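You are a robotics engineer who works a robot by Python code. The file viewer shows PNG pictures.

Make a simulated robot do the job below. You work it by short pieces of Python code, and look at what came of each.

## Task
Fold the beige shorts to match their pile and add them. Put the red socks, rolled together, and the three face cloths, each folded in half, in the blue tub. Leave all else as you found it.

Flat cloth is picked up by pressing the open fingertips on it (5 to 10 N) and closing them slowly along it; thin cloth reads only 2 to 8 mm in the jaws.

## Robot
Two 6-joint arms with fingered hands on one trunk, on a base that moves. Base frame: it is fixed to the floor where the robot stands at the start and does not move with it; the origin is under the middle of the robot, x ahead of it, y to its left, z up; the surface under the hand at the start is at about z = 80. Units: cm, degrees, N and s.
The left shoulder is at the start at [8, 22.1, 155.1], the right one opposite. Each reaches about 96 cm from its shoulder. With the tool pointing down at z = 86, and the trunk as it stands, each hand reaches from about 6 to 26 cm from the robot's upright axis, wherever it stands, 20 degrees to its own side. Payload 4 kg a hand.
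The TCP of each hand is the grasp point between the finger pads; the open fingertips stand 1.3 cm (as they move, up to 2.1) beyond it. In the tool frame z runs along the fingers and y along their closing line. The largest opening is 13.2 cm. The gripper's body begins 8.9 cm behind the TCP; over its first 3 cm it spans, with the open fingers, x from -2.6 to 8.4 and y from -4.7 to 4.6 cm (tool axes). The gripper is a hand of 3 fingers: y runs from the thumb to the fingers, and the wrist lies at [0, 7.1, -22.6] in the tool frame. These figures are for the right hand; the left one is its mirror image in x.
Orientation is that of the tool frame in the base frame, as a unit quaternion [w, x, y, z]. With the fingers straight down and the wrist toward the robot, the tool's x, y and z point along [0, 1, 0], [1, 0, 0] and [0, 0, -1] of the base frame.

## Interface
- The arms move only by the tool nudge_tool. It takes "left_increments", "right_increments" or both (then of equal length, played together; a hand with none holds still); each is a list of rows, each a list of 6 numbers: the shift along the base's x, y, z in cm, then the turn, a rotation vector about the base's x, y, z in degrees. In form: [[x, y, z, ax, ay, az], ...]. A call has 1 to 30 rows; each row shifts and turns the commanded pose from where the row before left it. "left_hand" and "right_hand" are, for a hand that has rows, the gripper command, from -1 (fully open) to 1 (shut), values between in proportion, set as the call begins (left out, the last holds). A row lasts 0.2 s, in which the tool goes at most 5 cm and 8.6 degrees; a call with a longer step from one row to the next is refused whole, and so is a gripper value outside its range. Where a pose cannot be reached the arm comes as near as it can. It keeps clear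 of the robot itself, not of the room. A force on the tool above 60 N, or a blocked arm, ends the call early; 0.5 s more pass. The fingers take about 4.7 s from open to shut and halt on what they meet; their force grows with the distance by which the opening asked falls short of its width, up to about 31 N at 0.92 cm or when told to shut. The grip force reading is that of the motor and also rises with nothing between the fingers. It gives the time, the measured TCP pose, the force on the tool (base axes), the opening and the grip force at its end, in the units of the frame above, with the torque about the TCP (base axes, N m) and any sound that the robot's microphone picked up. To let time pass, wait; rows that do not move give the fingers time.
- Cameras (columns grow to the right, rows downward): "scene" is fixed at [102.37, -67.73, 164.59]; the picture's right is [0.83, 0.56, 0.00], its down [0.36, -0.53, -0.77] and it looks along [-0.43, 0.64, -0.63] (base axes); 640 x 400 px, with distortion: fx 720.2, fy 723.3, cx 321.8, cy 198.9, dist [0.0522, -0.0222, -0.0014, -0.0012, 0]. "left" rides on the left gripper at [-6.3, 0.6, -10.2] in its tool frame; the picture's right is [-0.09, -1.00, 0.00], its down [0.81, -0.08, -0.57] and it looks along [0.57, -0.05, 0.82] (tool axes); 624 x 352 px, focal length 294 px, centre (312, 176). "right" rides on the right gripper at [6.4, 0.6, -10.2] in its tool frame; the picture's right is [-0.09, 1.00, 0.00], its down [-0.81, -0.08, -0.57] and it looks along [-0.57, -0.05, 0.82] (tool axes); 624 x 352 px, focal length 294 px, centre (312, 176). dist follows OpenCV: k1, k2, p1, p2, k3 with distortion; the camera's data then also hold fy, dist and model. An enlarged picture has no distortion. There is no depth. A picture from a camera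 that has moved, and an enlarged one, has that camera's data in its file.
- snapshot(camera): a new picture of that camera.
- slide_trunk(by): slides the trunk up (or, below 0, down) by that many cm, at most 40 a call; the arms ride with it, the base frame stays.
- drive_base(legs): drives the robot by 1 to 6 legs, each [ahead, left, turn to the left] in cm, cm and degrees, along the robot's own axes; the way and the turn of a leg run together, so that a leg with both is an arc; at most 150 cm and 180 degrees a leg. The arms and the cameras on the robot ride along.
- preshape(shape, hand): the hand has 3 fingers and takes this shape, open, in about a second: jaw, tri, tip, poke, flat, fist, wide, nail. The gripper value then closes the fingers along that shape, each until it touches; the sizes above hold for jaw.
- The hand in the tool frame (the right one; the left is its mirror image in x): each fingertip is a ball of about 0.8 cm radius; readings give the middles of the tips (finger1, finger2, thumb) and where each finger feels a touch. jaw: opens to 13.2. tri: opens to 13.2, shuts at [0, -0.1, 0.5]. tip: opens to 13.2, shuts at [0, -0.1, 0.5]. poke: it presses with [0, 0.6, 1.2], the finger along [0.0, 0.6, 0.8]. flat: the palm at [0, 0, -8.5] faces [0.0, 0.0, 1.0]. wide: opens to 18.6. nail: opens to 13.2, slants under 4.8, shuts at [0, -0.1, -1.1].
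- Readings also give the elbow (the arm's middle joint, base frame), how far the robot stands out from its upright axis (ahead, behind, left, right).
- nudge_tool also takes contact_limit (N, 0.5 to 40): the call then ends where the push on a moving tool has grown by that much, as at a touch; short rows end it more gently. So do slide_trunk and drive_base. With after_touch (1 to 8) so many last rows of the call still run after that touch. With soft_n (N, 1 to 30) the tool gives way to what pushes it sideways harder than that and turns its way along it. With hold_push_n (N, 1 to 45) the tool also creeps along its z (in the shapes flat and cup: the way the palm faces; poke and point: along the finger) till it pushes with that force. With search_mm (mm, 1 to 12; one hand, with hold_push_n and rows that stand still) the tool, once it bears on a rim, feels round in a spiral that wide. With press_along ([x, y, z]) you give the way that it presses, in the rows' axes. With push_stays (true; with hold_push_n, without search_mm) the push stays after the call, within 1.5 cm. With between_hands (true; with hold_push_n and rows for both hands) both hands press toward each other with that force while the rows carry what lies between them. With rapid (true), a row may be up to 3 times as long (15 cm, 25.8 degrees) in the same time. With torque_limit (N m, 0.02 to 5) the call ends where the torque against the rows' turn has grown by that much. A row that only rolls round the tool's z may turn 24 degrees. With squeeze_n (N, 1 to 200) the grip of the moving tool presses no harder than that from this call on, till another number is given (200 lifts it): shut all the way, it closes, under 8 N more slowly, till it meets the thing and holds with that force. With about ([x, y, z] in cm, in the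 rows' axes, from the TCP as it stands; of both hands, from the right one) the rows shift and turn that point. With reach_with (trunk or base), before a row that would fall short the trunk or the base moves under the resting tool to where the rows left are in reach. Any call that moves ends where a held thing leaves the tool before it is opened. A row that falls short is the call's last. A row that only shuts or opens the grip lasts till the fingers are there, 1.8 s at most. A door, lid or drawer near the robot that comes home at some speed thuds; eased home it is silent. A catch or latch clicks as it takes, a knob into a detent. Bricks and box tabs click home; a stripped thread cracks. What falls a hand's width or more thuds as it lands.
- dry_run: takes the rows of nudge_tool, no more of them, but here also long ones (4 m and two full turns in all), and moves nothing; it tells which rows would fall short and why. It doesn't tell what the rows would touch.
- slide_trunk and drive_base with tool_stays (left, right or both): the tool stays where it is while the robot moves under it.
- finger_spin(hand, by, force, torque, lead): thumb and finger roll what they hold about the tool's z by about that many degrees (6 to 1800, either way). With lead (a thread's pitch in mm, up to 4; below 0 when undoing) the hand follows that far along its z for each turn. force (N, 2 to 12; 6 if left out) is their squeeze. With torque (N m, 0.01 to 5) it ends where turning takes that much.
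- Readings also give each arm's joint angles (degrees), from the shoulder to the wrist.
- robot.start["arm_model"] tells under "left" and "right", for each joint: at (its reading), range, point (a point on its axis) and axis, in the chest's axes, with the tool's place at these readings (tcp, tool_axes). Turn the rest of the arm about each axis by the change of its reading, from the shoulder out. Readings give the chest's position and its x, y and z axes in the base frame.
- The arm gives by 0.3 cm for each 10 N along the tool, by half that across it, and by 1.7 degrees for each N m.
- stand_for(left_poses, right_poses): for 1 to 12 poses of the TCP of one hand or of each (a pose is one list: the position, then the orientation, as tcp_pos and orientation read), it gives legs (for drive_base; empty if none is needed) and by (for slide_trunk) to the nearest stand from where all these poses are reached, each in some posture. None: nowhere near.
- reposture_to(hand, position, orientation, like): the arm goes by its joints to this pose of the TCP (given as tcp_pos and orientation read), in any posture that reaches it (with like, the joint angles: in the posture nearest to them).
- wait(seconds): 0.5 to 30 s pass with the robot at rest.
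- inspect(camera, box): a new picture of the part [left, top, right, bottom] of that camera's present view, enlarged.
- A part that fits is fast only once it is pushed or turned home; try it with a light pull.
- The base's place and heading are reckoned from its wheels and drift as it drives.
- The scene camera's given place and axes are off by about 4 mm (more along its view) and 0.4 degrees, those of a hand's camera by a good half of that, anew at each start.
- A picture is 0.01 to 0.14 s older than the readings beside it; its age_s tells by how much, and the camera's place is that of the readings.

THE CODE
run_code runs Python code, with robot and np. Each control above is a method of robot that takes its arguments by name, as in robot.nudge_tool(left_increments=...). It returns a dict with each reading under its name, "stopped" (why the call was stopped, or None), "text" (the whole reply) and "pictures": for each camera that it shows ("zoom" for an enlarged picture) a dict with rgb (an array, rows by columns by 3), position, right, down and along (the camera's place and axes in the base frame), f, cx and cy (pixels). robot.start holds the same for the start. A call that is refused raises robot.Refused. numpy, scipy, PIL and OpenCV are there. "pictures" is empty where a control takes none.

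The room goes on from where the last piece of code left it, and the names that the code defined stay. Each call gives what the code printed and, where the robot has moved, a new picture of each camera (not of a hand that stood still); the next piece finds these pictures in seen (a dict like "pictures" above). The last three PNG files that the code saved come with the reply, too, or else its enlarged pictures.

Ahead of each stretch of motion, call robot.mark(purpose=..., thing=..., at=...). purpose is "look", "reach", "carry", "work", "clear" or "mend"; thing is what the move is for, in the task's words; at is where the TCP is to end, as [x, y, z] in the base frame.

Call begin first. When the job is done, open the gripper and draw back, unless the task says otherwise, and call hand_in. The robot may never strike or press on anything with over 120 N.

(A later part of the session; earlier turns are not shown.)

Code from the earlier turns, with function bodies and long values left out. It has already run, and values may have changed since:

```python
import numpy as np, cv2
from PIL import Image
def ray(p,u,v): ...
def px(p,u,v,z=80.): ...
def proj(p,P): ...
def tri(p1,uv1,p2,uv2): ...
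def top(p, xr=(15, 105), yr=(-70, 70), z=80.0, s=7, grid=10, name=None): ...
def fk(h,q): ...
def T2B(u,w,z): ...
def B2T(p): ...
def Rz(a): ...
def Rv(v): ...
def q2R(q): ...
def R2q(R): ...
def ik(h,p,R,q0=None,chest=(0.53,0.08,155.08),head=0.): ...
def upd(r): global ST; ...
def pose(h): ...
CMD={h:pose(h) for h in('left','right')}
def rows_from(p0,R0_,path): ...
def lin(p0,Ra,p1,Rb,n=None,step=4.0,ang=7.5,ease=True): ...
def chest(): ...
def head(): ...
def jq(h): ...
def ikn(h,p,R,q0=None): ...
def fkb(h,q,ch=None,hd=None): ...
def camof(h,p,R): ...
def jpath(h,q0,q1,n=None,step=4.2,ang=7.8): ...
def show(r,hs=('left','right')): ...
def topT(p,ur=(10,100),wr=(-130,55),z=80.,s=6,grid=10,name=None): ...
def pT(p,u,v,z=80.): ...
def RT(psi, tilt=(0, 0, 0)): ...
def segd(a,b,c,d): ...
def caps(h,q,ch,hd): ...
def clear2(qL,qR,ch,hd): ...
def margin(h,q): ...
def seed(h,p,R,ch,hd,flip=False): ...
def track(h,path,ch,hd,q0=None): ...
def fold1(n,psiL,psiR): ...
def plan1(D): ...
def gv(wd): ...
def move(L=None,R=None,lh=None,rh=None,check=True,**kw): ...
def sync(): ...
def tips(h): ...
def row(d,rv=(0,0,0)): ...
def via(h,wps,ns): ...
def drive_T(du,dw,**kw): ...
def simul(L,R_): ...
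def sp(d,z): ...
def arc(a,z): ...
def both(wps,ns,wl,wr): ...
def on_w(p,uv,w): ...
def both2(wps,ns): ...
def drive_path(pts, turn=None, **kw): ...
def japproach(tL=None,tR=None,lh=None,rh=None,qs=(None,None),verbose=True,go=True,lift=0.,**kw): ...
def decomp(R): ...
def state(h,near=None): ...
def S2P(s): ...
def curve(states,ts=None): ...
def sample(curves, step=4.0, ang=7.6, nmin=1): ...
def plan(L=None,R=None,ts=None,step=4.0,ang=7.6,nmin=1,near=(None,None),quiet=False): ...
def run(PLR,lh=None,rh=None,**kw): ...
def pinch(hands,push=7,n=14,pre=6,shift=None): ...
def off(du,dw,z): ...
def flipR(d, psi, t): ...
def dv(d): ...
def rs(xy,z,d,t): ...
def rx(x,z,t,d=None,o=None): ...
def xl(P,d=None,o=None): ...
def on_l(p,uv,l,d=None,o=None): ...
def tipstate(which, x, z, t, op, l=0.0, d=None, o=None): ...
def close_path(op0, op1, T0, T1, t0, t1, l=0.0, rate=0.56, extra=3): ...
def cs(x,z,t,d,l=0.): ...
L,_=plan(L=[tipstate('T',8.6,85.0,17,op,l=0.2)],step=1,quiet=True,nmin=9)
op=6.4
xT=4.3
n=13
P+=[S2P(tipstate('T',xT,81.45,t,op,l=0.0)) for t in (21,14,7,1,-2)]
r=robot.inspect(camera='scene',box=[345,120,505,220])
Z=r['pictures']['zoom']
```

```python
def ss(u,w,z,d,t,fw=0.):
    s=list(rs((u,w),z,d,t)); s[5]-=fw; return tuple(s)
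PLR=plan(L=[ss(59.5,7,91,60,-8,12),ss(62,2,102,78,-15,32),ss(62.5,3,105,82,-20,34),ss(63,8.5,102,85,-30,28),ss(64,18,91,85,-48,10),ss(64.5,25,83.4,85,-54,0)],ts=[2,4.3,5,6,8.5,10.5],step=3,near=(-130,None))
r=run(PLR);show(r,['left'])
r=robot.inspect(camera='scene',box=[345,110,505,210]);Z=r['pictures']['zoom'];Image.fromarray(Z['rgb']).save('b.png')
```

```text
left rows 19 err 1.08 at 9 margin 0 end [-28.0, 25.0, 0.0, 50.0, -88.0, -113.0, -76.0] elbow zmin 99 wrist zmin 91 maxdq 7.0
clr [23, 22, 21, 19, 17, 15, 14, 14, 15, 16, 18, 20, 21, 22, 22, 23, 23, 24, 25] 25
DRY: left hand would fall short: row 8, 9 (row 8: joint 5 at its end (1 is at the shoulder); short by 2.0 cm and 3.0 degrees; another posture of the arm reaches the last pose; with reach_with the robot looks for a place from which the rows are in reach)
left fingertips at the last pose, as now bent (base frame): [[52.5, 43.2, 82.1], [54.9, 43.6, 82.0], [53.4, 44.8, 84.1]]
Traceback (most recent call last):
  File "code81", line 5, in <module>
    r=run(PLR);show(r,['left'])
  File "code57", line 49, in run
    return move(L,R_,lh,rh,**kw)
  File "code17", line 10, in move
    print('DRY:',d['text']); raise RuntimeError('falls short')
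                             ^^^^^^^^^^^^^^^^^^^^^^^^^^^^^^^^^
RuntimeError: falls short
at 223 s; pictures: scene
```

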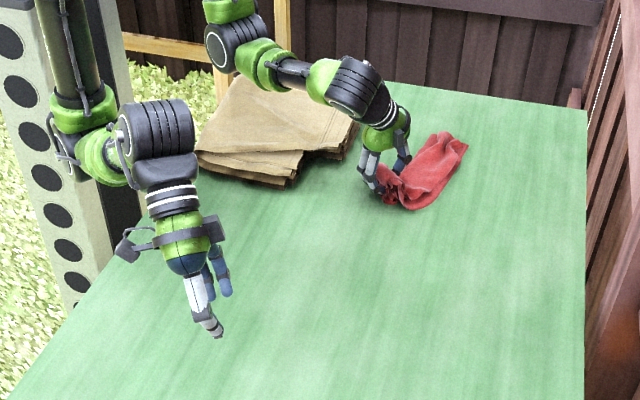

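```python
PLR=plan(L=[ss(59.5,7,91,56,-8,14),ss(62,2,102,68,-15,36),ss(62.5,3,105,72,-20,40),ss(63,8.5,102,74,-30,34),ss(64,18,91,77,-48,12),ss(64.8,24.5,83.4,78,-54,0)],ts=[2,4.3,5,6,8.5,10.5],step=3,near=(-130,None))
r=run(PLR);show(r,['left'])
r=robot.inspect(camera='scene',box=[345,110,505,210]);Z=r['pictures']['zoom'];Image.fromarray(Z['rgb']).save('b.png')
```

```text
left rows 19 err 0.0 at 10 margin 6 end [-29.0, 21.0, 0.0, 57.0, -90.0, -108.0, -79.0] elbow zmin 99 wrist zmin 91 maxdq 7.0
clr [23, 22, 21, 19, 17, 15, 13, 12, 13, 15, 16, 18, 20, 21, 22, 23, 23, 24, 24] 24
t 227.6 stopped: None
  left T [64.8  24.53 83.39] B [54.05, 43.35, 83.39] F [2.3, 1.0, -1.2] w 0.7 g 14.4 q [-29.2, 20.0, 0.0, 59.2, -90.6, -107.9, -79.7]
  base [6.74, 7.53, 17.6] chest [7.25, 7.51, 135.16]
at 228 s; pictures: scene, left, b.png
```

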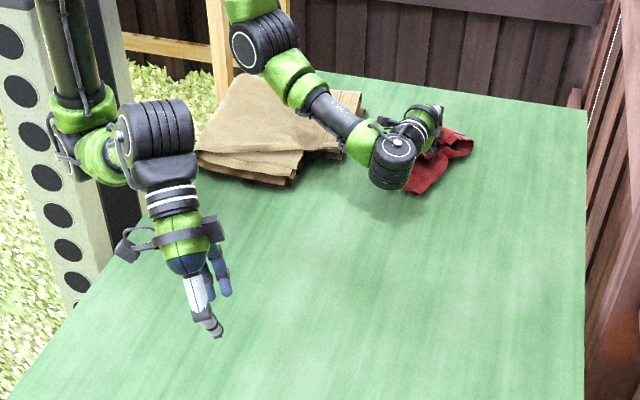

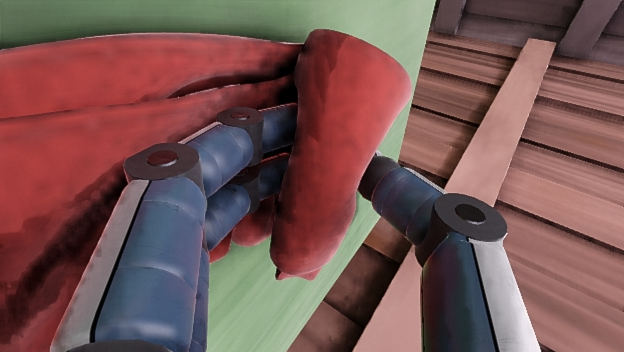

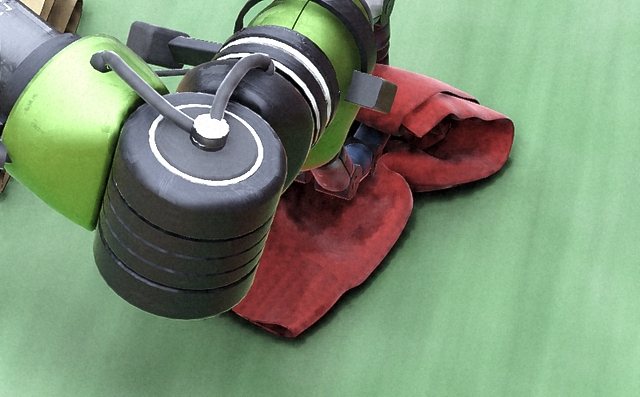

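```python
a=topT(Z,ur=(52,80),wr=(0,36),z=80.8,s=20,grid=2,name='a.png')
a=topT(seen['left'],ur=(52,80),wr=(0,36),z=80.8,s=20,grid=2,name='c.png')
r=robot.inspect(camera='scene',box=[410,110,490,170]);Image.fromarray(r['pictures']['zoom']['rgb']).save('b.png')
print([pT(Z,513,140,z) for z in (81,82,83)])
```

```text
[array([72.8, 26.4, 81. ]), array([72.9, 24.9, 82. ]), array([72.9, 23.4, 83. ])]
at 229 s; pictures: a.png, c.png, b.png
```

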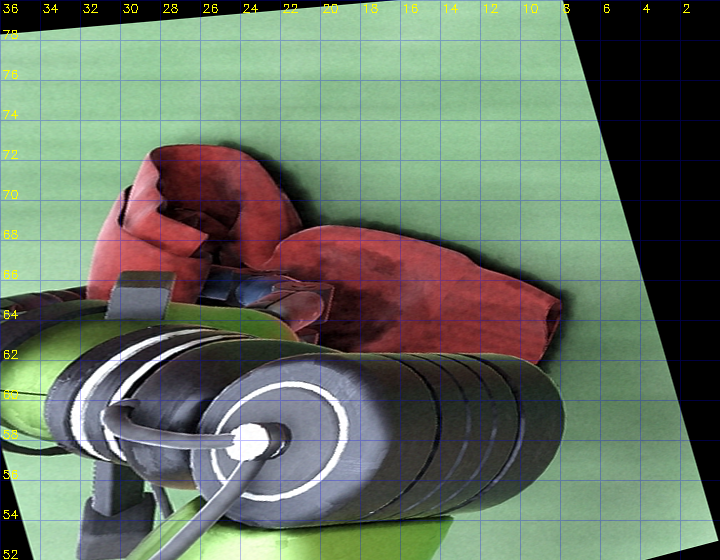

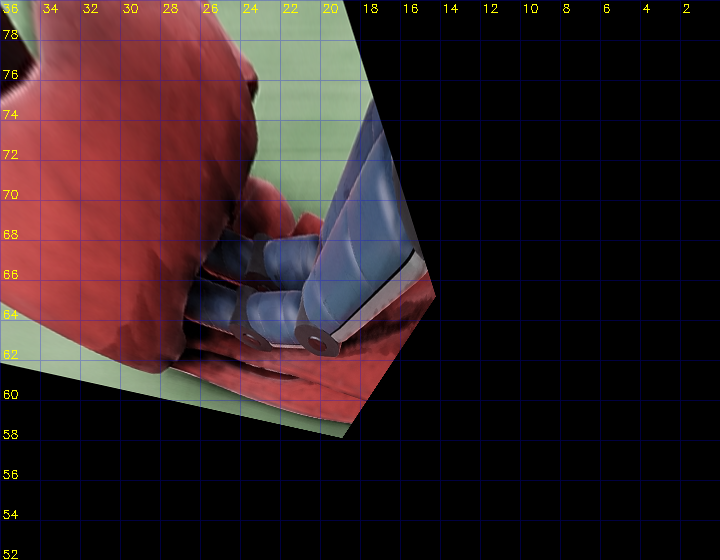

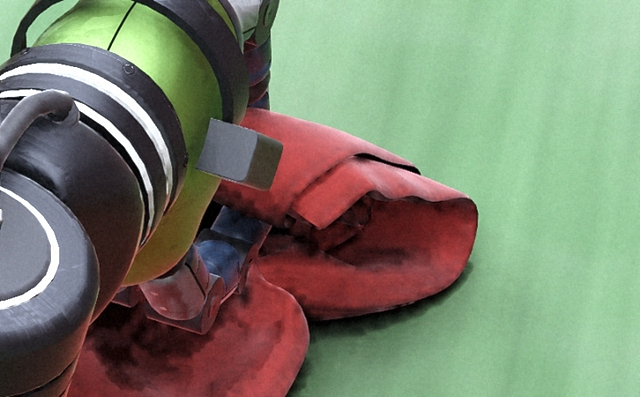

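```python
O=np.array([64.8,24.5]);dd=78.
f0=np.mean([xl(t) for t in tips('left')[:2]],axis=0);print(f0)
op=4.2
P=[S2P(tipstate('F',f0[0]-0.25*i,f0[2]+0.04*i,-54,0.7+(op-0.7)*i/6)) for i in range(1,7)]
P+=[S2P(tipstate('F',f0[0]-1.5-1.3*i,f0[2]+0.3,-54,op)) for i in range(1,5)]
r=move(P,None,gv(op),squeeze_n=200)
r=run(plan(L=[rx(-5,88.5,-30),rx(-1,90,0)],step=3,quiet=True),lh=gv(6));show(r,['left'])
r=robot.inspect(camera='scene',box=[390,110,510,190]);Z=r['pictures']['zoom'];Image.fromarray(Z['rgb']).save('b.png')
```

```text
[-2.500e-01 -5.000e-02  8.215e+01]
t 234.2 stopped: None
  left T [64.51 23.58 90.01] B [54.07, 42.36, 90.01] F [-0.1, -0.5, -0.5] w 5.97 g 0.1 q [-12.4, 17.1, 0.0, 100.0, -43.4, -110.6, -107.9]
  base [6.73, 7.53, 17.6] chest [7.25, 7.56, 135.16]
at 234 s; pictures: scene, left, b.png
```

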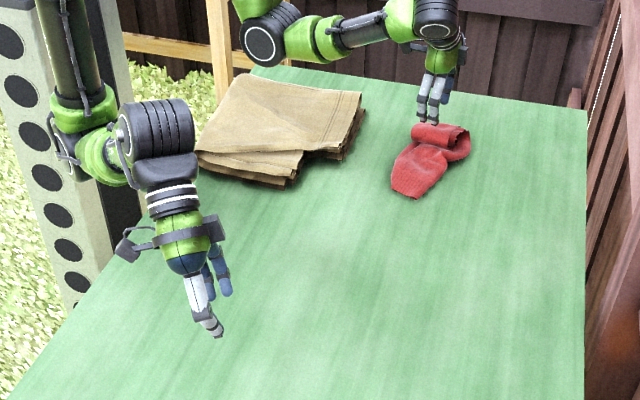

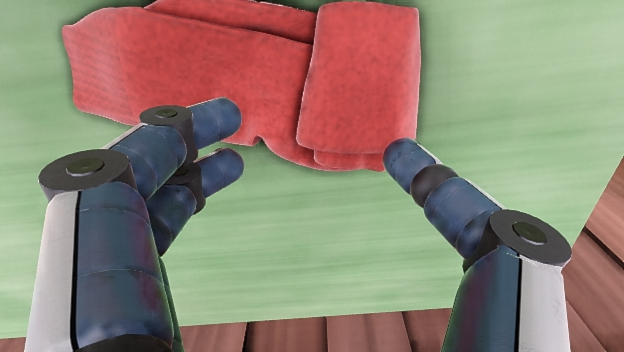

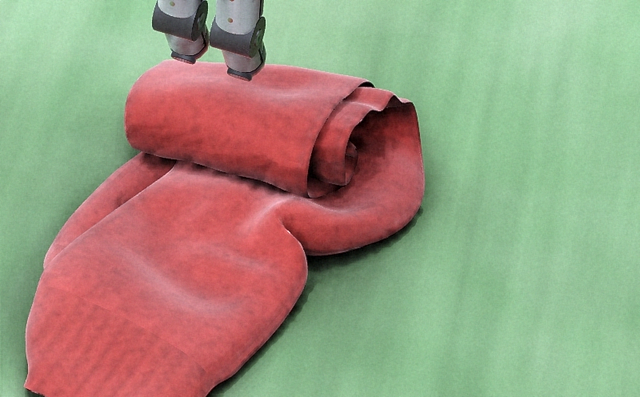

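```python
PL=seen['left']
for n,a_,b_ in [('front R top sock',(308,192),(297,138)),('inner sock corner',(412,103),(385,168)),('notch',(285,222),(259,137)),('cuff L',(27,385),(63,27))]:
    P_,e=tri(Z,a_,PL,b_);print(n,xl(P_),round(e,1))
for z in (82,83,84): print(z,[xl(px(PL,*uv,z)).tolist() for uv in[(320,5),(418,10),(418,110),(299,135)]])
print([xl(px(PL,*uv,80.6)).tolist() for uv in[(63,27),(73,108),(200,0),(200,135),(330,170)]])
print('top',[on_l(Z,uv,-4.5).tolist() for uv in[(350,92),(308,160),(308,192)]])
```

```text
front R top sock [-1.6 -3.5 81.9] 0.5
inner sock corner [ 5.1 -5.3 82.5] 0.9
notch [-4.2 -3.5 82.1] 0.5
cuff L [-16.2   2.1  80.4] 0.5
82 [[-0.9, 4.9, 82.0], [4.4, 5.1, 82.0], [6.1, -0.5, 82.0], [-1.6, -3.0, 82.0]]
83 [[-0.9, 5.0, 83.0], [4.1, 5.2, 83.0], [5.7, -0.1, 83.0], [-1.6, -2.4, 83.0]]
84 [[-1.0, 5.1, 84.0], [3.8, 5.3, 84.0], [5.2, 0.3, 84.0], [-1.6, -1.9, 84.0]]
[[-16.1, 2.3, 80.6], [-17.5, -2.9, 80.6], [-7.7, 4.4, 80.6], [-8.9, -4.3, 80.6], [1.1, -6.6, 80.6]]
top [[-0.3, -4.5, 86.3], [-4.8, -4.5, 85.9], [-4.3, -4.5, 84.0]]
at 234 s; pictures: none, as the robot has not moved
```

```python
op=5.6
r=run(plan(L=[tipstate('T',7.8,85,30,op,l=-0.3),tipstate('T',7.1,81.05,48,op,l=-0.3)],step=2,near=(-102,None)),lh=gv(op));show(r,['left'])
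r=move(close_path(op,1.6,(7.1,81.05),(3.3,81.1),48,48,l=-0.3,extra=4),None,1.0,squeeze_n=12);show(r,['left']);print([xl(t).tolist() for t in tips('left')])
r=robot.inspect(camera='scene',box=[390,110,510,190]);Z=r['pictures']['zoom'];Image.fromarray(Z['rgb']).save('b.png')
```

```text
left rows 7 err 0.0 at 6 margin 6 end [16.0, 25.0, 0.0, 74.0, 7.0, -102.0, -116.0] elbow zmin 101 wrist zmin 104 maxdq 8.0
clr [29, 30, 30, 30, 30, 30, 30] 30
t 236.3 stopped: None
  left T [66.2  29.45 84.07] B [53.86, 48.47, 84.07] F [-3.1, -0.6, 0.0] w 5.55 g 0.1 q [15.7, 24.4, 0.0, 75.3, 7.0, -103.2, -116.0]
  base [6.73, 7.53, 17.6] chest [7.25, 7.64, 135.16]
t 239.9 stopped: None
  left T [65.56 26.86 82.62] B [54.05, 45.8, 82.62] F [-2.0, 0.1, 0.8] w 0.0 g 12.0 q [13.1, 22.3, 0.0, 76.1, 7.1, -101.7, -113.6]
  base [6.74, 7.53, 17.6] chest [7.24, 7.63, 135.16]
[[1.4, 1.0, 82.7], [1.5, -1.4, 82.7], [3.0, -0.3, 81.3]]
at 240 s; pictures: scene, left, b.png
```

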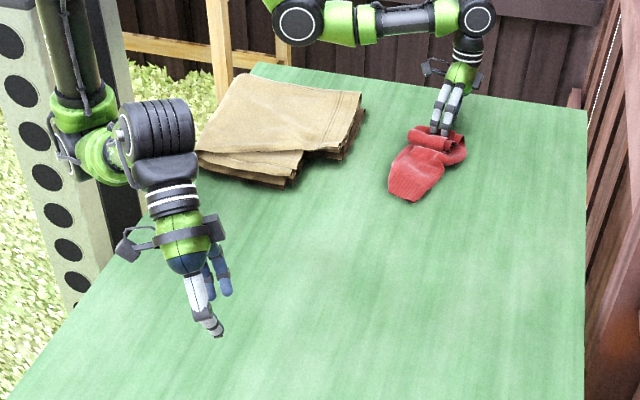

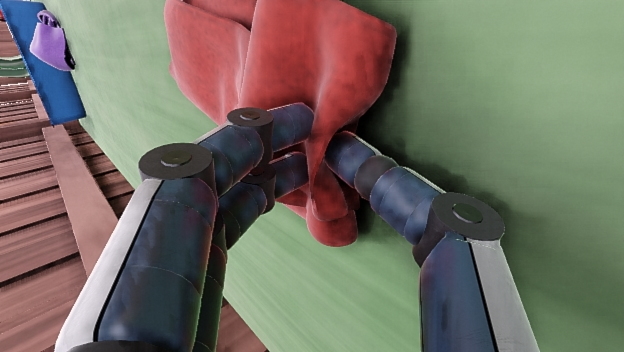

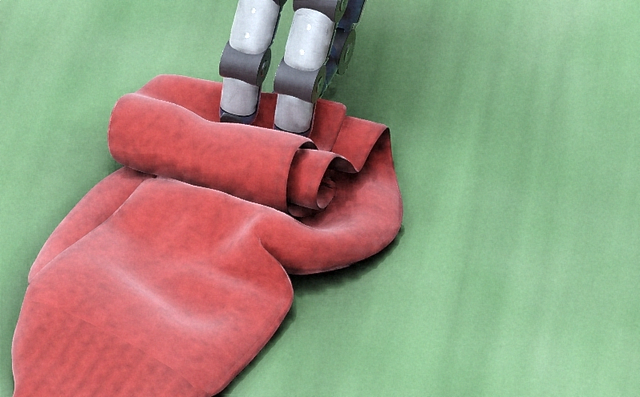

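```python
def lx(x,z,t,l=-0.3):
    e=dv(dd);return rs(O+e*x+np.array([-e[1],e[0]])*l,z,dd,t)
r=run(plan(L=[lx(0,85.4,24),lx(-4.3,86.8,-8),lx(-8.5,85.5,-38),lx(-10.6,83.4,-54)],step=2,near=(-102,None)));show(r,['left'])
r=robot.inspect(camera='scene',box=[380,110,500,200]);Z=r['pictures']['zoom'];Image.fromarray(Z['rgb']).save('a.png')
r=robot.snapshot(camera='left');Image.fromarray(r['pictures']['left']['rgb']).save('c.png')
f0=np.mean([xl(t) for t in tips('left')[:2]],axis=0);print(f0)
op=3.2
P=[S2P(tipstate('F',f0[0]-0.25*i,f0[2]+0.04*i,-54,0.3+(op-0.3)*i/6,l=-0.3)) for i in range(1,7)]
P+=[S2P(tipstate('F',f0[0]-1.5-1.2*i,f0[2]+0.3,-54,op,l=-0.3)) for i in range(1,4)]
r=move(P,None,gv(op),squeeze_n=200)
r=run(plan(L=[lx(-14.5,88.5,-30),lx(-10,90,0)],step=3,quiet=True),lh=gv(6));show(r,['left'])
r=robot.inspect(camera='scene',box=[370,125,490,205]);Z=r['pictures']['zoom'];Image.fromarray(Z['rgb']).save('b.png')
```

```text
left rows 14 err 1.18 at 13 margin 0 end [-40.0, 28.0, 0.0, 46.0, -86.0, -115.0, -75.0] elbow zmin 100 wrist zmin 91 maxdq 11.0
clr [30, 30, 30, 30, 29, 28, 28, 26, 25, 24, 23, 22, 21, 20] 20
DRY: left hand would fall short: row 14 (row 14: joint 5 at its end (1 is at the shoulder); short by 1.6 cm and 7.0 degrees; the last pose is in reach with the trunk moved by -20.0 cm; with reach_with the robot looks for a place from which the rows are in reach)
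left fingertips at the last pose, as now bent (base frame): [[54.3, 32.8, 82.3], [56.7, 33.1, 82.4], [55.4, 34.0, 84.1]]
Traceback (most recent call last):
  File "code87", line 4, in <module>
    r=run(plan(L=[lx(0,85.4,24),lx(-4.3,86.8,-8),lx(-8.5,85.5,-38),lx(-10.6,83.4,-54)],step=2,near=(-102,None)));show(r,['left'])
  File "code57", line 49, in run
    return move(L,R_,lh,rh,**kw)
  File "code17", line 10, in move
    print('DRY:',d['text']); raise RuntimeError('falls short')
                             ^^^^^^^^^^^^^^^^^^^^^^^^^^^^^^^^^
RuntimeError: falls short
at 240 s; pictures: scene
```

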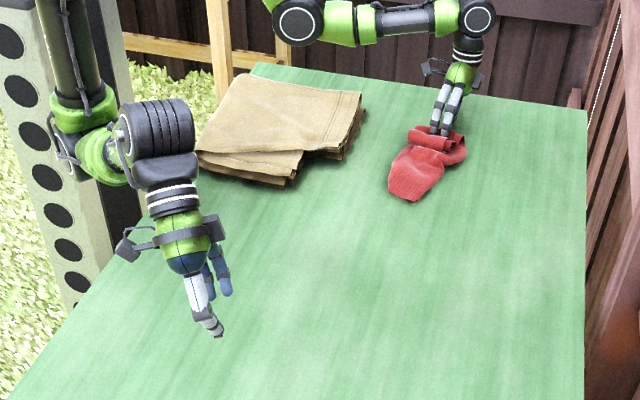

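```python
def lx(x,z,t,l=-0.3,dh=None):
    e=dv(dd);return rs(O+e*x+np.array([-e[1],e[0]])*l,z,dd if dh is None else dh,t)
r=run(plan(L=[lx(0,85.4,24),lx(-4.3,86.8,-8,dh=75),lx(-8.5,85.5,-38,dh=69),lx(-10.6,83.4,-54,dh=66)],step=2,near=(-102,None)));show(r,['left'])
r=robot.inspect(camera='scene',box=[380,110,500,200]);Z=r['pictures']['zoom'];Image.fromarray(Z['rgb']).save('a.png')
r=robot.snapshot(camera='left');Image.fromarray(r['pictures']['left']['rgb']).save('c.png')
O=B2T(CMD['left'][0])[:2];dd=65.
f0=np.mean([xl(t) for t in tips('left')[:2]],axis=0);print(O,f0)
op=3.2
P=[S2P(tipstate('F',f0[0]-0.25*i,f0[2]+0.04*i,-54,0.3+(op-0.3)*i/6)) for i in range(1,7)]
P+=[S2P(tipstate('F',f0[0]-1.5-1.2*i,f0[2]+0.3,-53,op)) for i in range(1,4)]
r=move(P,None,gv(op),squeeze_n=200)
r=run(plan(L=[rx(-4,88.5,-30),rx(0.5,90,0,d=70)],step=3,quiet=True),lh=gv(6));show(r,['left'])
r=robot.inspect(camera='scene',box=[370,125,490,205]);Z=r['pictures']['zoom'];Image.fromarray(Z['rgb']).save('b.png')
```

```text
left rows 14 err 0.0 at 12 margin 6 end [-42.0, 21.0, 0.0, 57.0, -90.0, -109.0, -79.0] elbow zmin 100 wrist zmin 91 maxdq 10.0
clr [30, 30, 30, 30, 29, 28, 27, 26, 25, 24, 23, 22, 21, 20] 20
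t 243.3 stopped: None
  left T [62.89 13.95 83.4 ] B [55.5, 32.7, 83.4] F [1.8, 1.4, 0.0] w 0.0 g 12.2 q [-42.1, 20.2, 0.0, 59.0, -90.2, -108.6, -79.6]
  base [6.73, 7.53, 17.6] chest [7.23, 7.5, 135.16]
[62.88849237 13.9491049 ] [1.000e-01 5.000e-02 8.255e+01]
t 249.2 stopped: None
  left T [63.07 14.41 90.05] B [55.53, 33.19, 90.05] F [0.0, -0.5, -0.2] w 5.95 g 0.1 q [-23.6, 17.8, 0.0, 99.0, -44.2, -112.5, -105.1]
  base [6.73, 7.53, 17.6] chest [7.25, 7.53, 135.16]
at 249 s; pictures: scene, left, a.png, c.png, b.png
```

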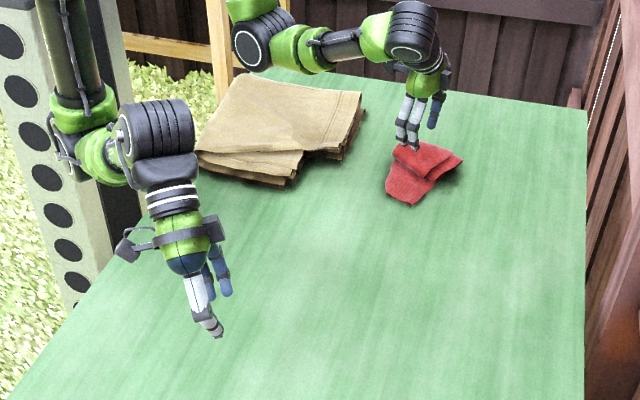

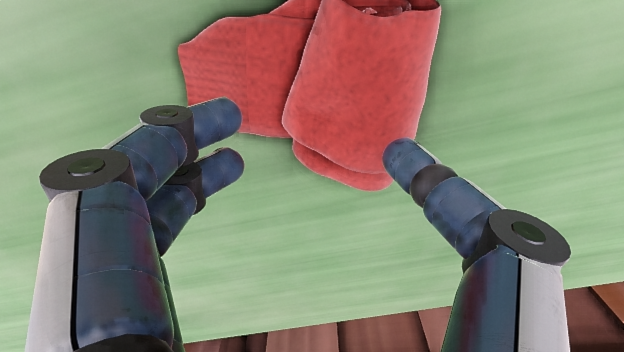

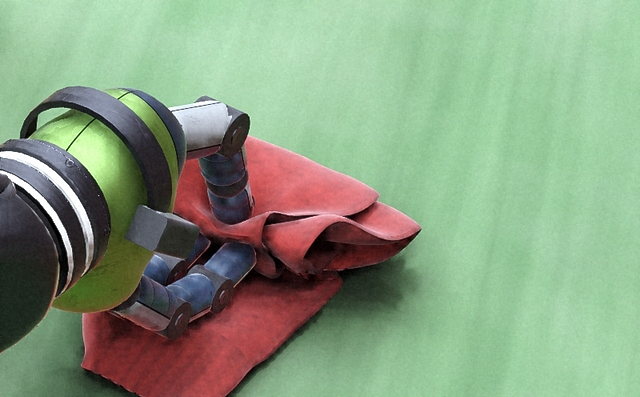

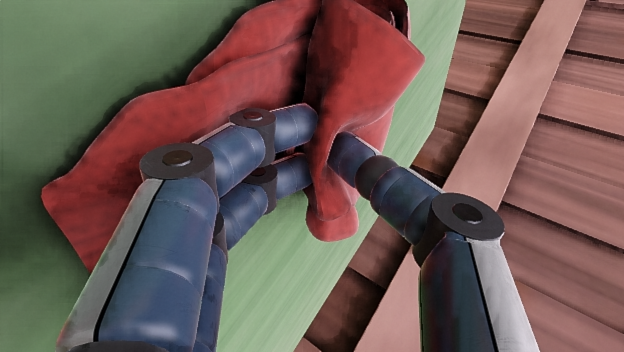

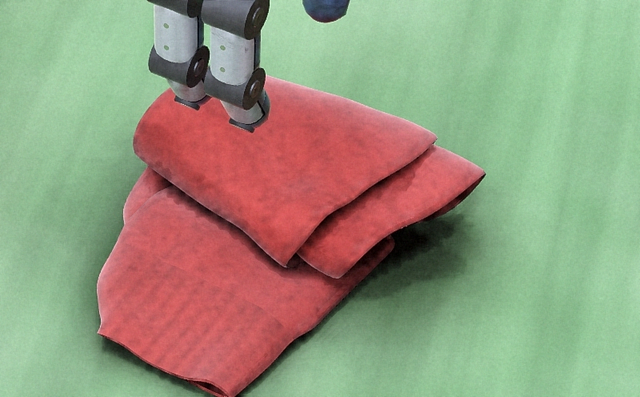

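```python
PL=seen['left']
for n,a_,b_ in [('front R top sock',(286,266),(283,122)),('heel tip',(485,173),(383,188)),('inner front',(336,278),(293,152)),('cuff L',(99,333),(179,45))]:
    P_,e=tri(Z,a_,PL,b_);print(n,xl(P_),B2T(P_).round(1),round(e,1))
for z in (82,83,84): print(z,[xl(px(PL,*uv,z)).tolist() for uv in[(322,0),(440,8),(415,130),(283,122)]])
a=topT(PL,ur=(54,76),wr=(0,26),z=82.5,s=28,grid=2,name='a.png')
r=robot.inspect(camera='left',box=[250,0,480,130]);Image.fromarray(r['pictures']['zoom']['rgb']).save('b.png')
```

```text
front R top sock [-0.9 -2.7 81.5] [64.9 12.  81.5] 0.3
heel tip [ 7.2 -6.1 82.9] [71.5 17.9 82.9] 0.5
inner front [-0.1 -4.7 81.6] [67.1 11.9 81.6] 0.2
cuff L [-7.9  0.9 80.7] [58.8  7.2 80.7] 0.4
82 [[0.2, 5.0, 82.0], [6.5, 5.8, 82.0], [7.9, -1.3, 82.0], [-1.0, -2.3, 82.0]]
83 [[0.1, 5.1, 83.0], [6.1, 5.8, 83.0], [7.5, -0.9, 83.0], [-1.0, -1.9, 83.0]]
84 [[0.1, 5.2, 84.0], [5.7, 5.9, 84.0], [7.0, -0.5, 84.0], [-1.0, -1.4, 84.0]]
at 249 s; pictures: a.png, b.png
```

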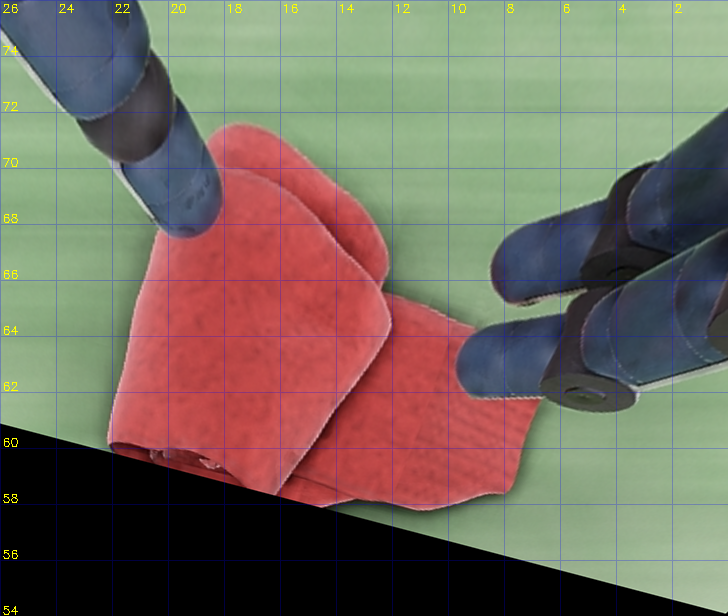

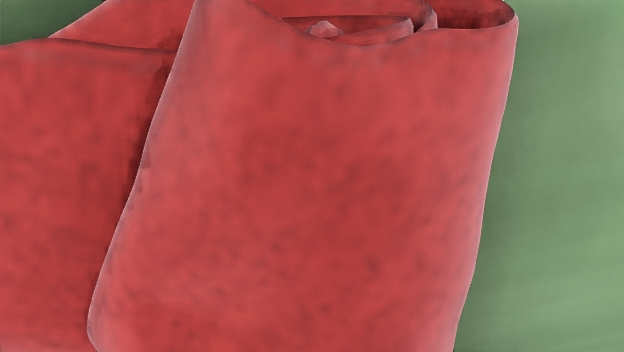

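```python
O=np.array([63.6,21.3]);dd=70.
op=5.8
r=run(plan(L=[tipstate('T',2.8,85.3,30,op),tipstate('T',2.0,81.05,47,op)],step=2,near=(-110,None),quiet=True),lh=gv(op))
r=move(close_path(op,1.6,(2.0,81.05),(-2.2,81.1),47,47,extra=4),None,1.0,squeeze_n=12);show(r,['left'])
r=robot.inspect(camera='scene',box=[370,125,490,205]);Image.fromarray(r['pictures']['zoom']['rgb']).save('a.png')
PLR=plan(L=[lx(-5.3,85.6,24,0),lx(-9,87.1,-8,0.3,dh=68),lx(-12.8,85.8,-38,0.8,dh=63),lx(-14.6,83.2,-54,1.0,dh=60)],step=2,near=(-110,None))
r=run(PLR);show(r,['left'])
r=robot.inspect(camera='scene',box=[350,125,490,215]);Image.fromarray(r['pictures']['zoom']['rgb']).save('b.png')
```

```text
t 254.1 stopped: None
  left T [62.53 18.52 82.57] B [53.75, 36.94, 82.57] F [-2.6, 0.2, 1.5] w 0.45 g 12.2 q [3.3, 17.5, 0.0, 83.3, 6.7, -103.1, -111.6]
  base [6.73, 7.53, 17.6] chest [7.23, 7.58, 135.16]
left rows 14 err 0.0 at 11 margin 2 end [-52.0, 19.0, 0.0, 60.0, -90.0, -113.0, -80.0] elbow zmin 100 wrist zmin 91 maxdq 10.0
clr [30, 30, 29, 28, 27, 26, 25, 24, 22, 21, 19, 17, 16, 15] 15
t 257.4 stopped: None
  left T [57.71  7.8  83.2 ] B [52.48, 25.25, 83.2] F [1.3, 1.3, 0.2] w 0.4 g 11.2 q [-52.4, 18.4, 0.0, 61.1, -90.0, -113.1, -80.1]
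  base [6.74, 7.53, 17.6] chest [7.24, 7.43, 135.17]
at 258 s; pictures: scene, left, a.png, b.png
```

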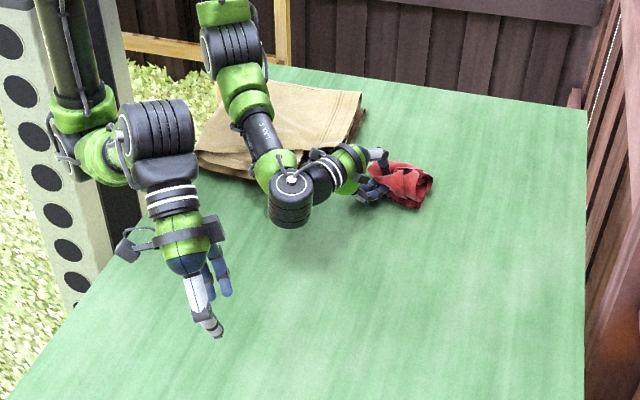

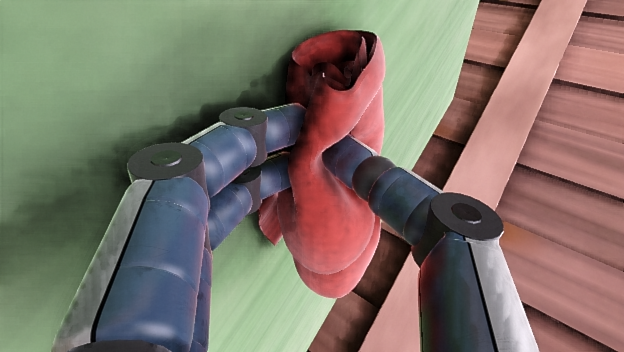

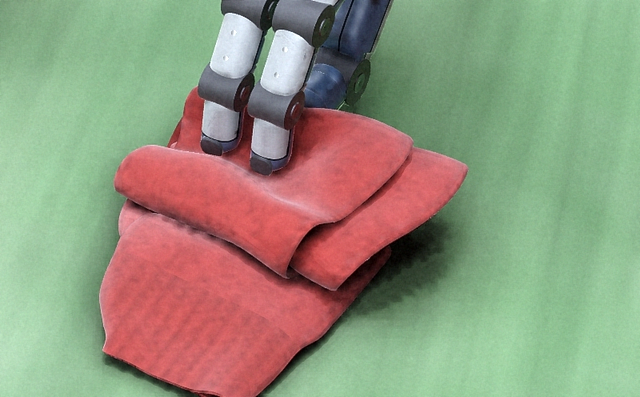

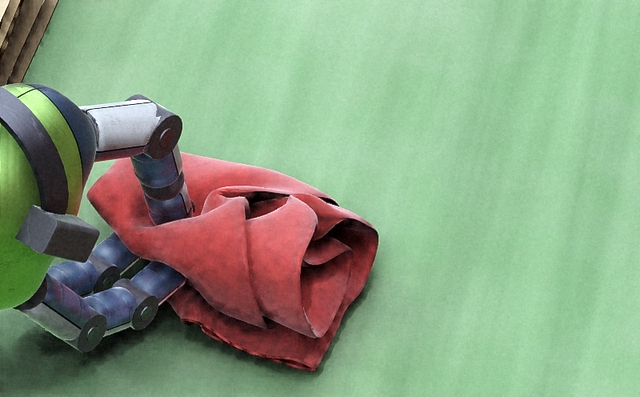

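```python
O=B2T(CMD['left'][0])[:2];dd=57.
f0=np.mean([xl(t) for t in tips('left')[:2]],axis=0);print(O,f0)
op=3.2
P=[S2P(tipstate('F',f0[0]-0.25*i,f0[2]+0.02*i,-53,0.4+(op-0.4)*i/6,d=59-i*0.4)) for i in range(1,7)]
P+=[S2P(tipstate('F',f0[0]-1.5-1.0*i,f0[2]+0.2,-51,op)) for i in range(1,4)]
r=move(P,None,gv(op),squeeze_n=200)
robot.mark(purpose='reach',thing='rolled red socks',at=T2B(60,10,82.6).tolist())
r=run(plan(L=[rx(-3,88.5,-30),rx(2,89.5,0,d=60)],step=2,ang=5,quiet=True),lh=gv(9));show(r,['left'])
r=robot.inspect(camera='scene',box=[355,140,465,220]);Z=r['pictures']['zoom'];Image.fromarray(Z['rgb']).save('b.png')
```

```text
[57.71412508  7.79696517] [-1.500e-01 -5.000e-02  8.205e+01]
t 262.6 stopped: None
  left T [58.74  9.51 89.46] B [52.93, 27.2, 89.46] F [0.1, 0.1, -0.1] w 9.0 g 0.1 q [-31.4, 13.9, 0.0, 103.7, -43.7, -112.1, -107.4]
  base [6.73, 7.53, 17.6] chest [7.25, 7.54, 135.16]
at 263 s; pictures: scene, left, b.png
```

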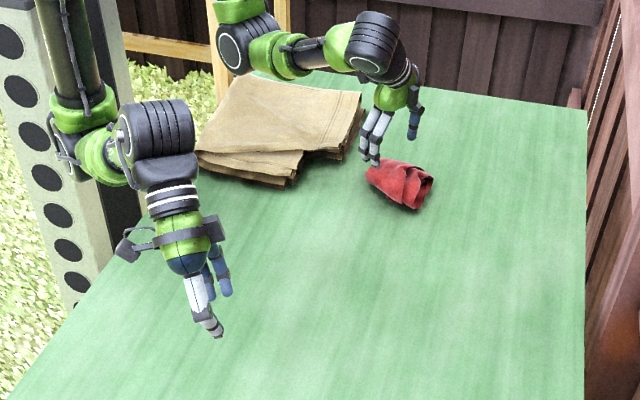

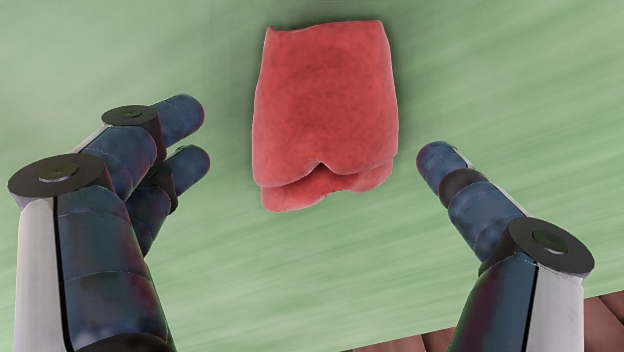

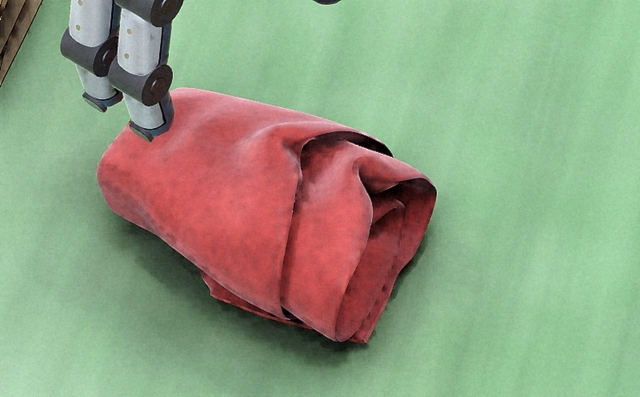

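```python
PL=seen['left']
O=B2T(CMD['left'][0])[:2];dd=60.
for z in (82.3,83): print(z,[xl(px(PL,*uv,z)).tolist() for uv in[(265,35),(383,25),(253,130),(398,120),(265,205),(390,175)]])
print(xl(tri(Z,(300,150),PL,(320,162))[0]),xl(tri(Z,(340,340),PL,(265,208))[0]))
```

```text
82.3 [[-2.8, 3.3, 82.3], [3.4, 4.3, 82.3], [-3.6, -2.5, 82.3], [5.6, -0.9, 82.3], [-2.8, -8.8, 82.3], [6.1, -5.1, 82.3]]
83 [[-2.7, 3.4, 83.0], [3.2, 4.4, 83.0], [-3.5, -2.1, 83.0], [5.3, -0.6, 83.0], [-2.7, -8.2, 83.0], [5.8, -4.7, 83.0]]
[ 1. -3. 85.] [-2.9 -9.1 82.2]
at 263 s; pictures: none, as the robot has not moved
```

```python
r=run(plan(L=[lx(1.0,86.5,0,-1.2),lx(1.0,82.7,0,-1.2)],step=1.2,near=(-120,None),quiet=True),lh=gv(10.5))
r=move([CMD['left']]*18,None,1.0,squeeze_n=12);show(r,['left'])
robot.mark(purpose='carry',thing='rolled red socks to the blue tub',at=T2B(58,-107,83.5).tolist())
r=upd(robot.slide_trunk(by=20));sync();show(r)
r=robot.inspect(camera='scene',box=[330,20,490,140])
```

```text
t 272.5 stopped: None
  left T [60.25  9.72 82.76] B [54.3, 27.86, 82.76] F [-0.2, -0.3, 1.8] w 1.3 g 12.1 q [-30.2, 12.6, 0.0, 93.8, -41.1, -102.6, -100.0]
  base [6.74, 7.53, 17.6] chest [7.22, 7.49, 135.16]
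t 275.4 stopped: None
  left T [ 60.27   9.73 102.64] B [54.31, 27.88, 102.64] F [0.4, 0.0, -0.7] w 1.27 g 11.4 q [-30.2, 12.5, 0.0, 93.6, -41.1, -102.5, -99.9]
  right T [ 46.   -40.01 114.85] B [56.11, -23.84, 114.85] F [-1.0, -0.6, -0.7] w 5.25 g 0.1 q [38.0, -10.0, 0.0, 138.7, -11.5, -82.6, -148.8]
  base [6.73, 7.53, 17.6] chest [7.24, 7.51, 155.21]
at 275 s; pictures: scene, right, left, 271_zoom.png
```

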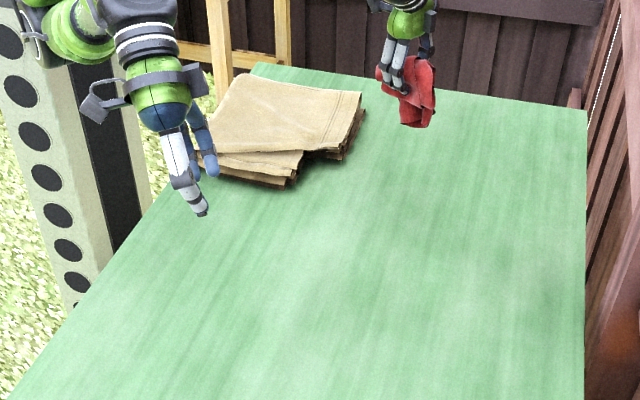

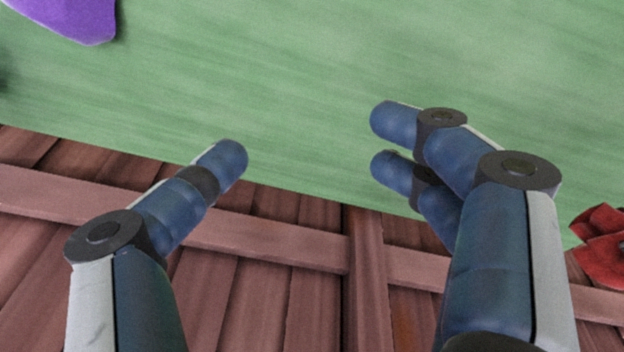

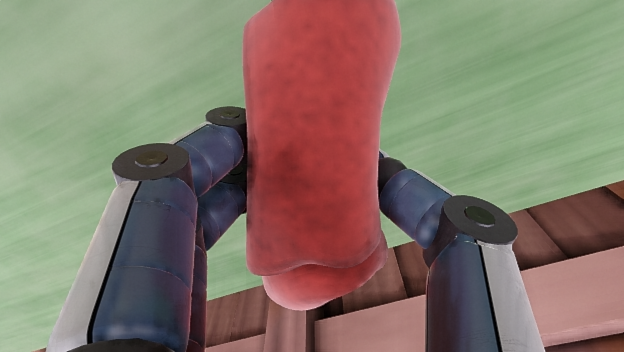

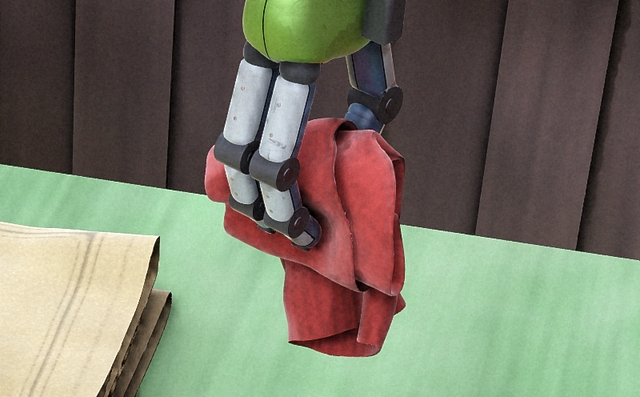

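```python
r=drive_T(-4,-88);show(r);print(B2T(chest()))
```

```text
t 280.6 stopped: None
  left T [ 55.92 -77.3  102.68] B [77.07, -56.24, 102.68] F [0.7, -0.1, 0.0] w 1.27 g 12.0 q [-30.1, 12.5, 0.0, 93.8, -41.1, -102.5, -100.0]
  right T [  41.44 -126.99  115.03] B [78.65, -107.97, 115.03] F [-0.7, -0.4, -0.1] w 5.25 g 0.1 q [37.8, -9.9, 0.0, 139.0, -11.6, -82.9, -148.8]
  base [29.98, -76.56, 17.3] chest [29.93, -76.4, 155.19]
[  4.85622316 -81.90959649 155.19      ]
at 281 s; pictures: scene, right, left
```

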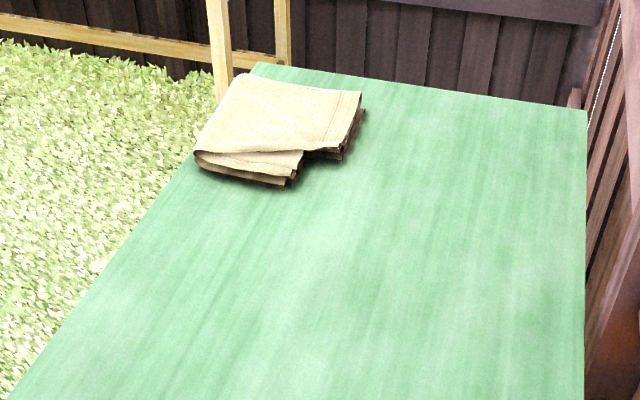

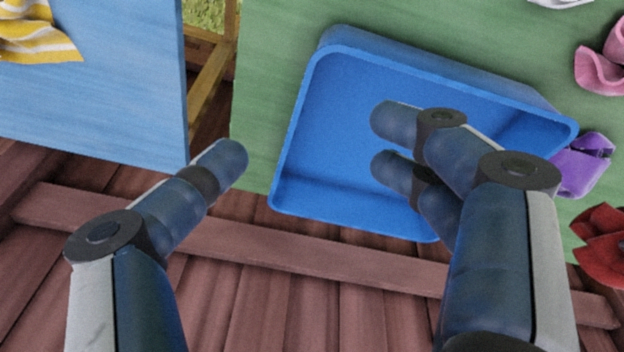

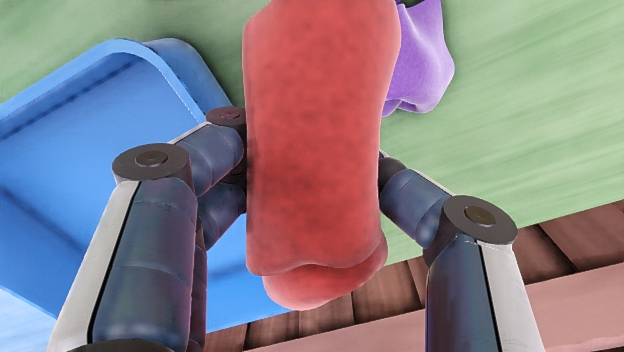

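```python
PL=seen['left'];PR=seen['right'];T1=dict(seen)
print('near-left rim corner',B2T(tri(PL,(118,41),PR,(577,124))[0]),tri(PL,(118,41),PR,(577,124))[1])
ims=[]
for z in (90,91.5):
    ims.append(np.hstack([topT(P_,ur=(40,95),wr=(-135,-78),z=z,s=9,grid=5) for P_ in(PL,PR)]))
Image.fromarray(np.vstack(ims)).save('a.png')
Image.fromarray(np.hstack([topT(P_,ur=(25,95),wr=(-145,-65),z=80.2,s=8,grid=5) for P_ in(PL,PR)])).save('b.png')
```

```text
near-left rim corner [ 48.18945806 -89.52915568  89.38754524] 0.3144138843234039
at 281 s; pictures: a.png, b.png
```

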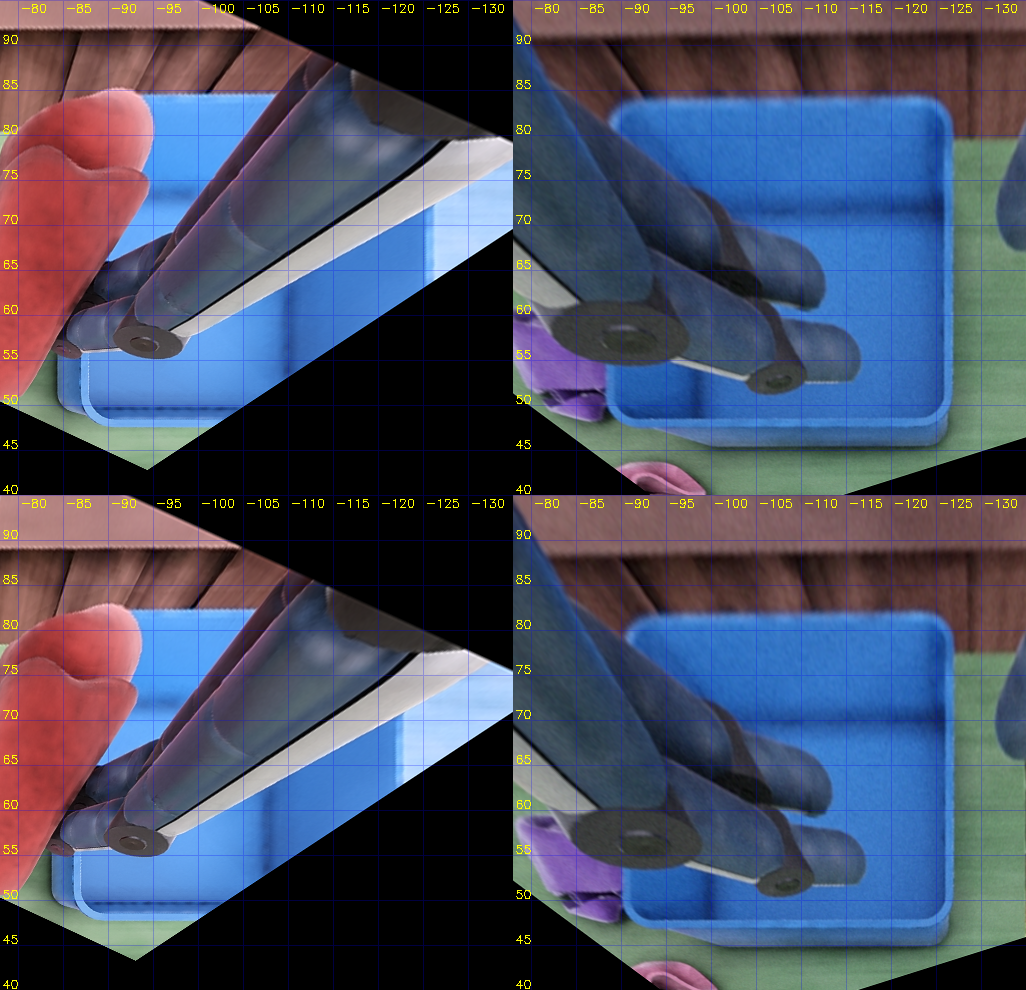

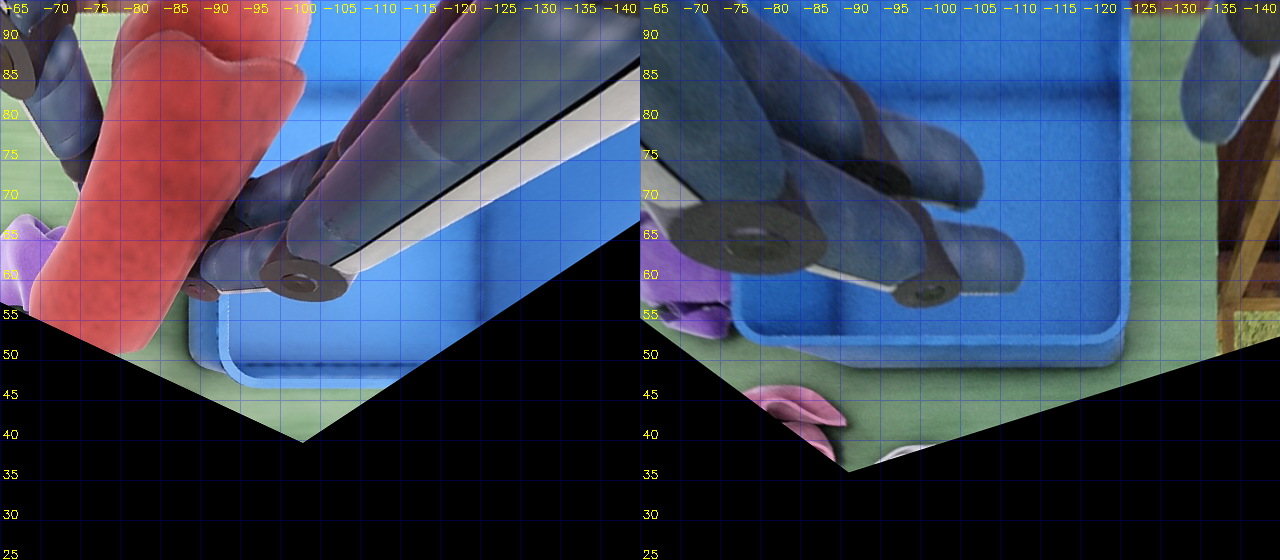

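```python
r=drive_T(0.5,-14.5);show(r);print(B2T(chest()))
PLR=plan(L=[ss(56,-113,104.5,85,14)],near=(-120,None))
r=run(PLR)
r=upd(robot.slide_trunk(by=-12));sync();show(r,['left'])
PLR=plan(L=[ss(56,-111,90.3,85,8),ss(56,-106,86,86,0),ss(56,-102,83.6,87,-6)],step=1.8,near=(-95,None))
r=run(PLR);show(r,['left'])
```

```text
t 282.6 stopped: None
  left T [ 56.49 -91.88 102.72] B [82.12, -69.93, 102.72] F [-0.1, 0.3, -0.4] w 1.27 g 11.9 q [-30.2, 12.5, 0.0, 93.8, -41.1, -102.5, -100.0]
  right T [  41.98 -141.6   114.91] B [83.68, -121.7, 114.91] F [-0.6, -0.1, -0.1] w 5.25 g 0.0 q [37.9, -9.9, 0.0, 138.9, -11.5, -82.9, -148.8]
  base [34.3, -89.78, 17.4] chest [34.99, -90.18, 155.19]
[  5.41031495 -96.57878127 155.19      ]
left rows 6 err 0.0 at 5 margin 0 end [-42.0, 34.0, 0.0, 66.0, -22.0, -115.0, -59.0] elbow zmin 120 wrist zmin 126 maxdq 7.0
clr [24, 23, 22, 21, 20, 19] 19
t 286.8 stopped: None
  left T [  56.04 -112.82   92.58] B [88.16, -89.98, 92.58] F [-0.3, 0.2, 0.2] w 1.3 g 12.7 q [-42.6, 33.3, 0.0, 67.0, -22.2, -115.3, -58.4]
  base [34.3, -89.77, 17.5] chest [34.97, -89.99, 143.17]
left rows 8 err 0.0 at 0 margin 1 end [-41.0, 31.0, 0.0, 52.0, -37.0, -111.0, -57.0] elbow zmin 113 wrist zmin 105 maxdq 4.0
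clr [19, 19, 19, 19, 19, 20, 20, 20] 20
t 289.2 stopped: None
  left T [  55.91 -101.98   83.62] B [84.69, -79.71, 83.62] F [0.9, -0.2, 0.7] w 1.3 g 11.9 q [-40.9, 30.3, 0.0, 53.7, -37.5, -111.7, -56.9]
  base [34.3, -89.77, 17.5] chest [34.89, -89.97, 143.2]
at 289 s; pictures: scene, right, left
```

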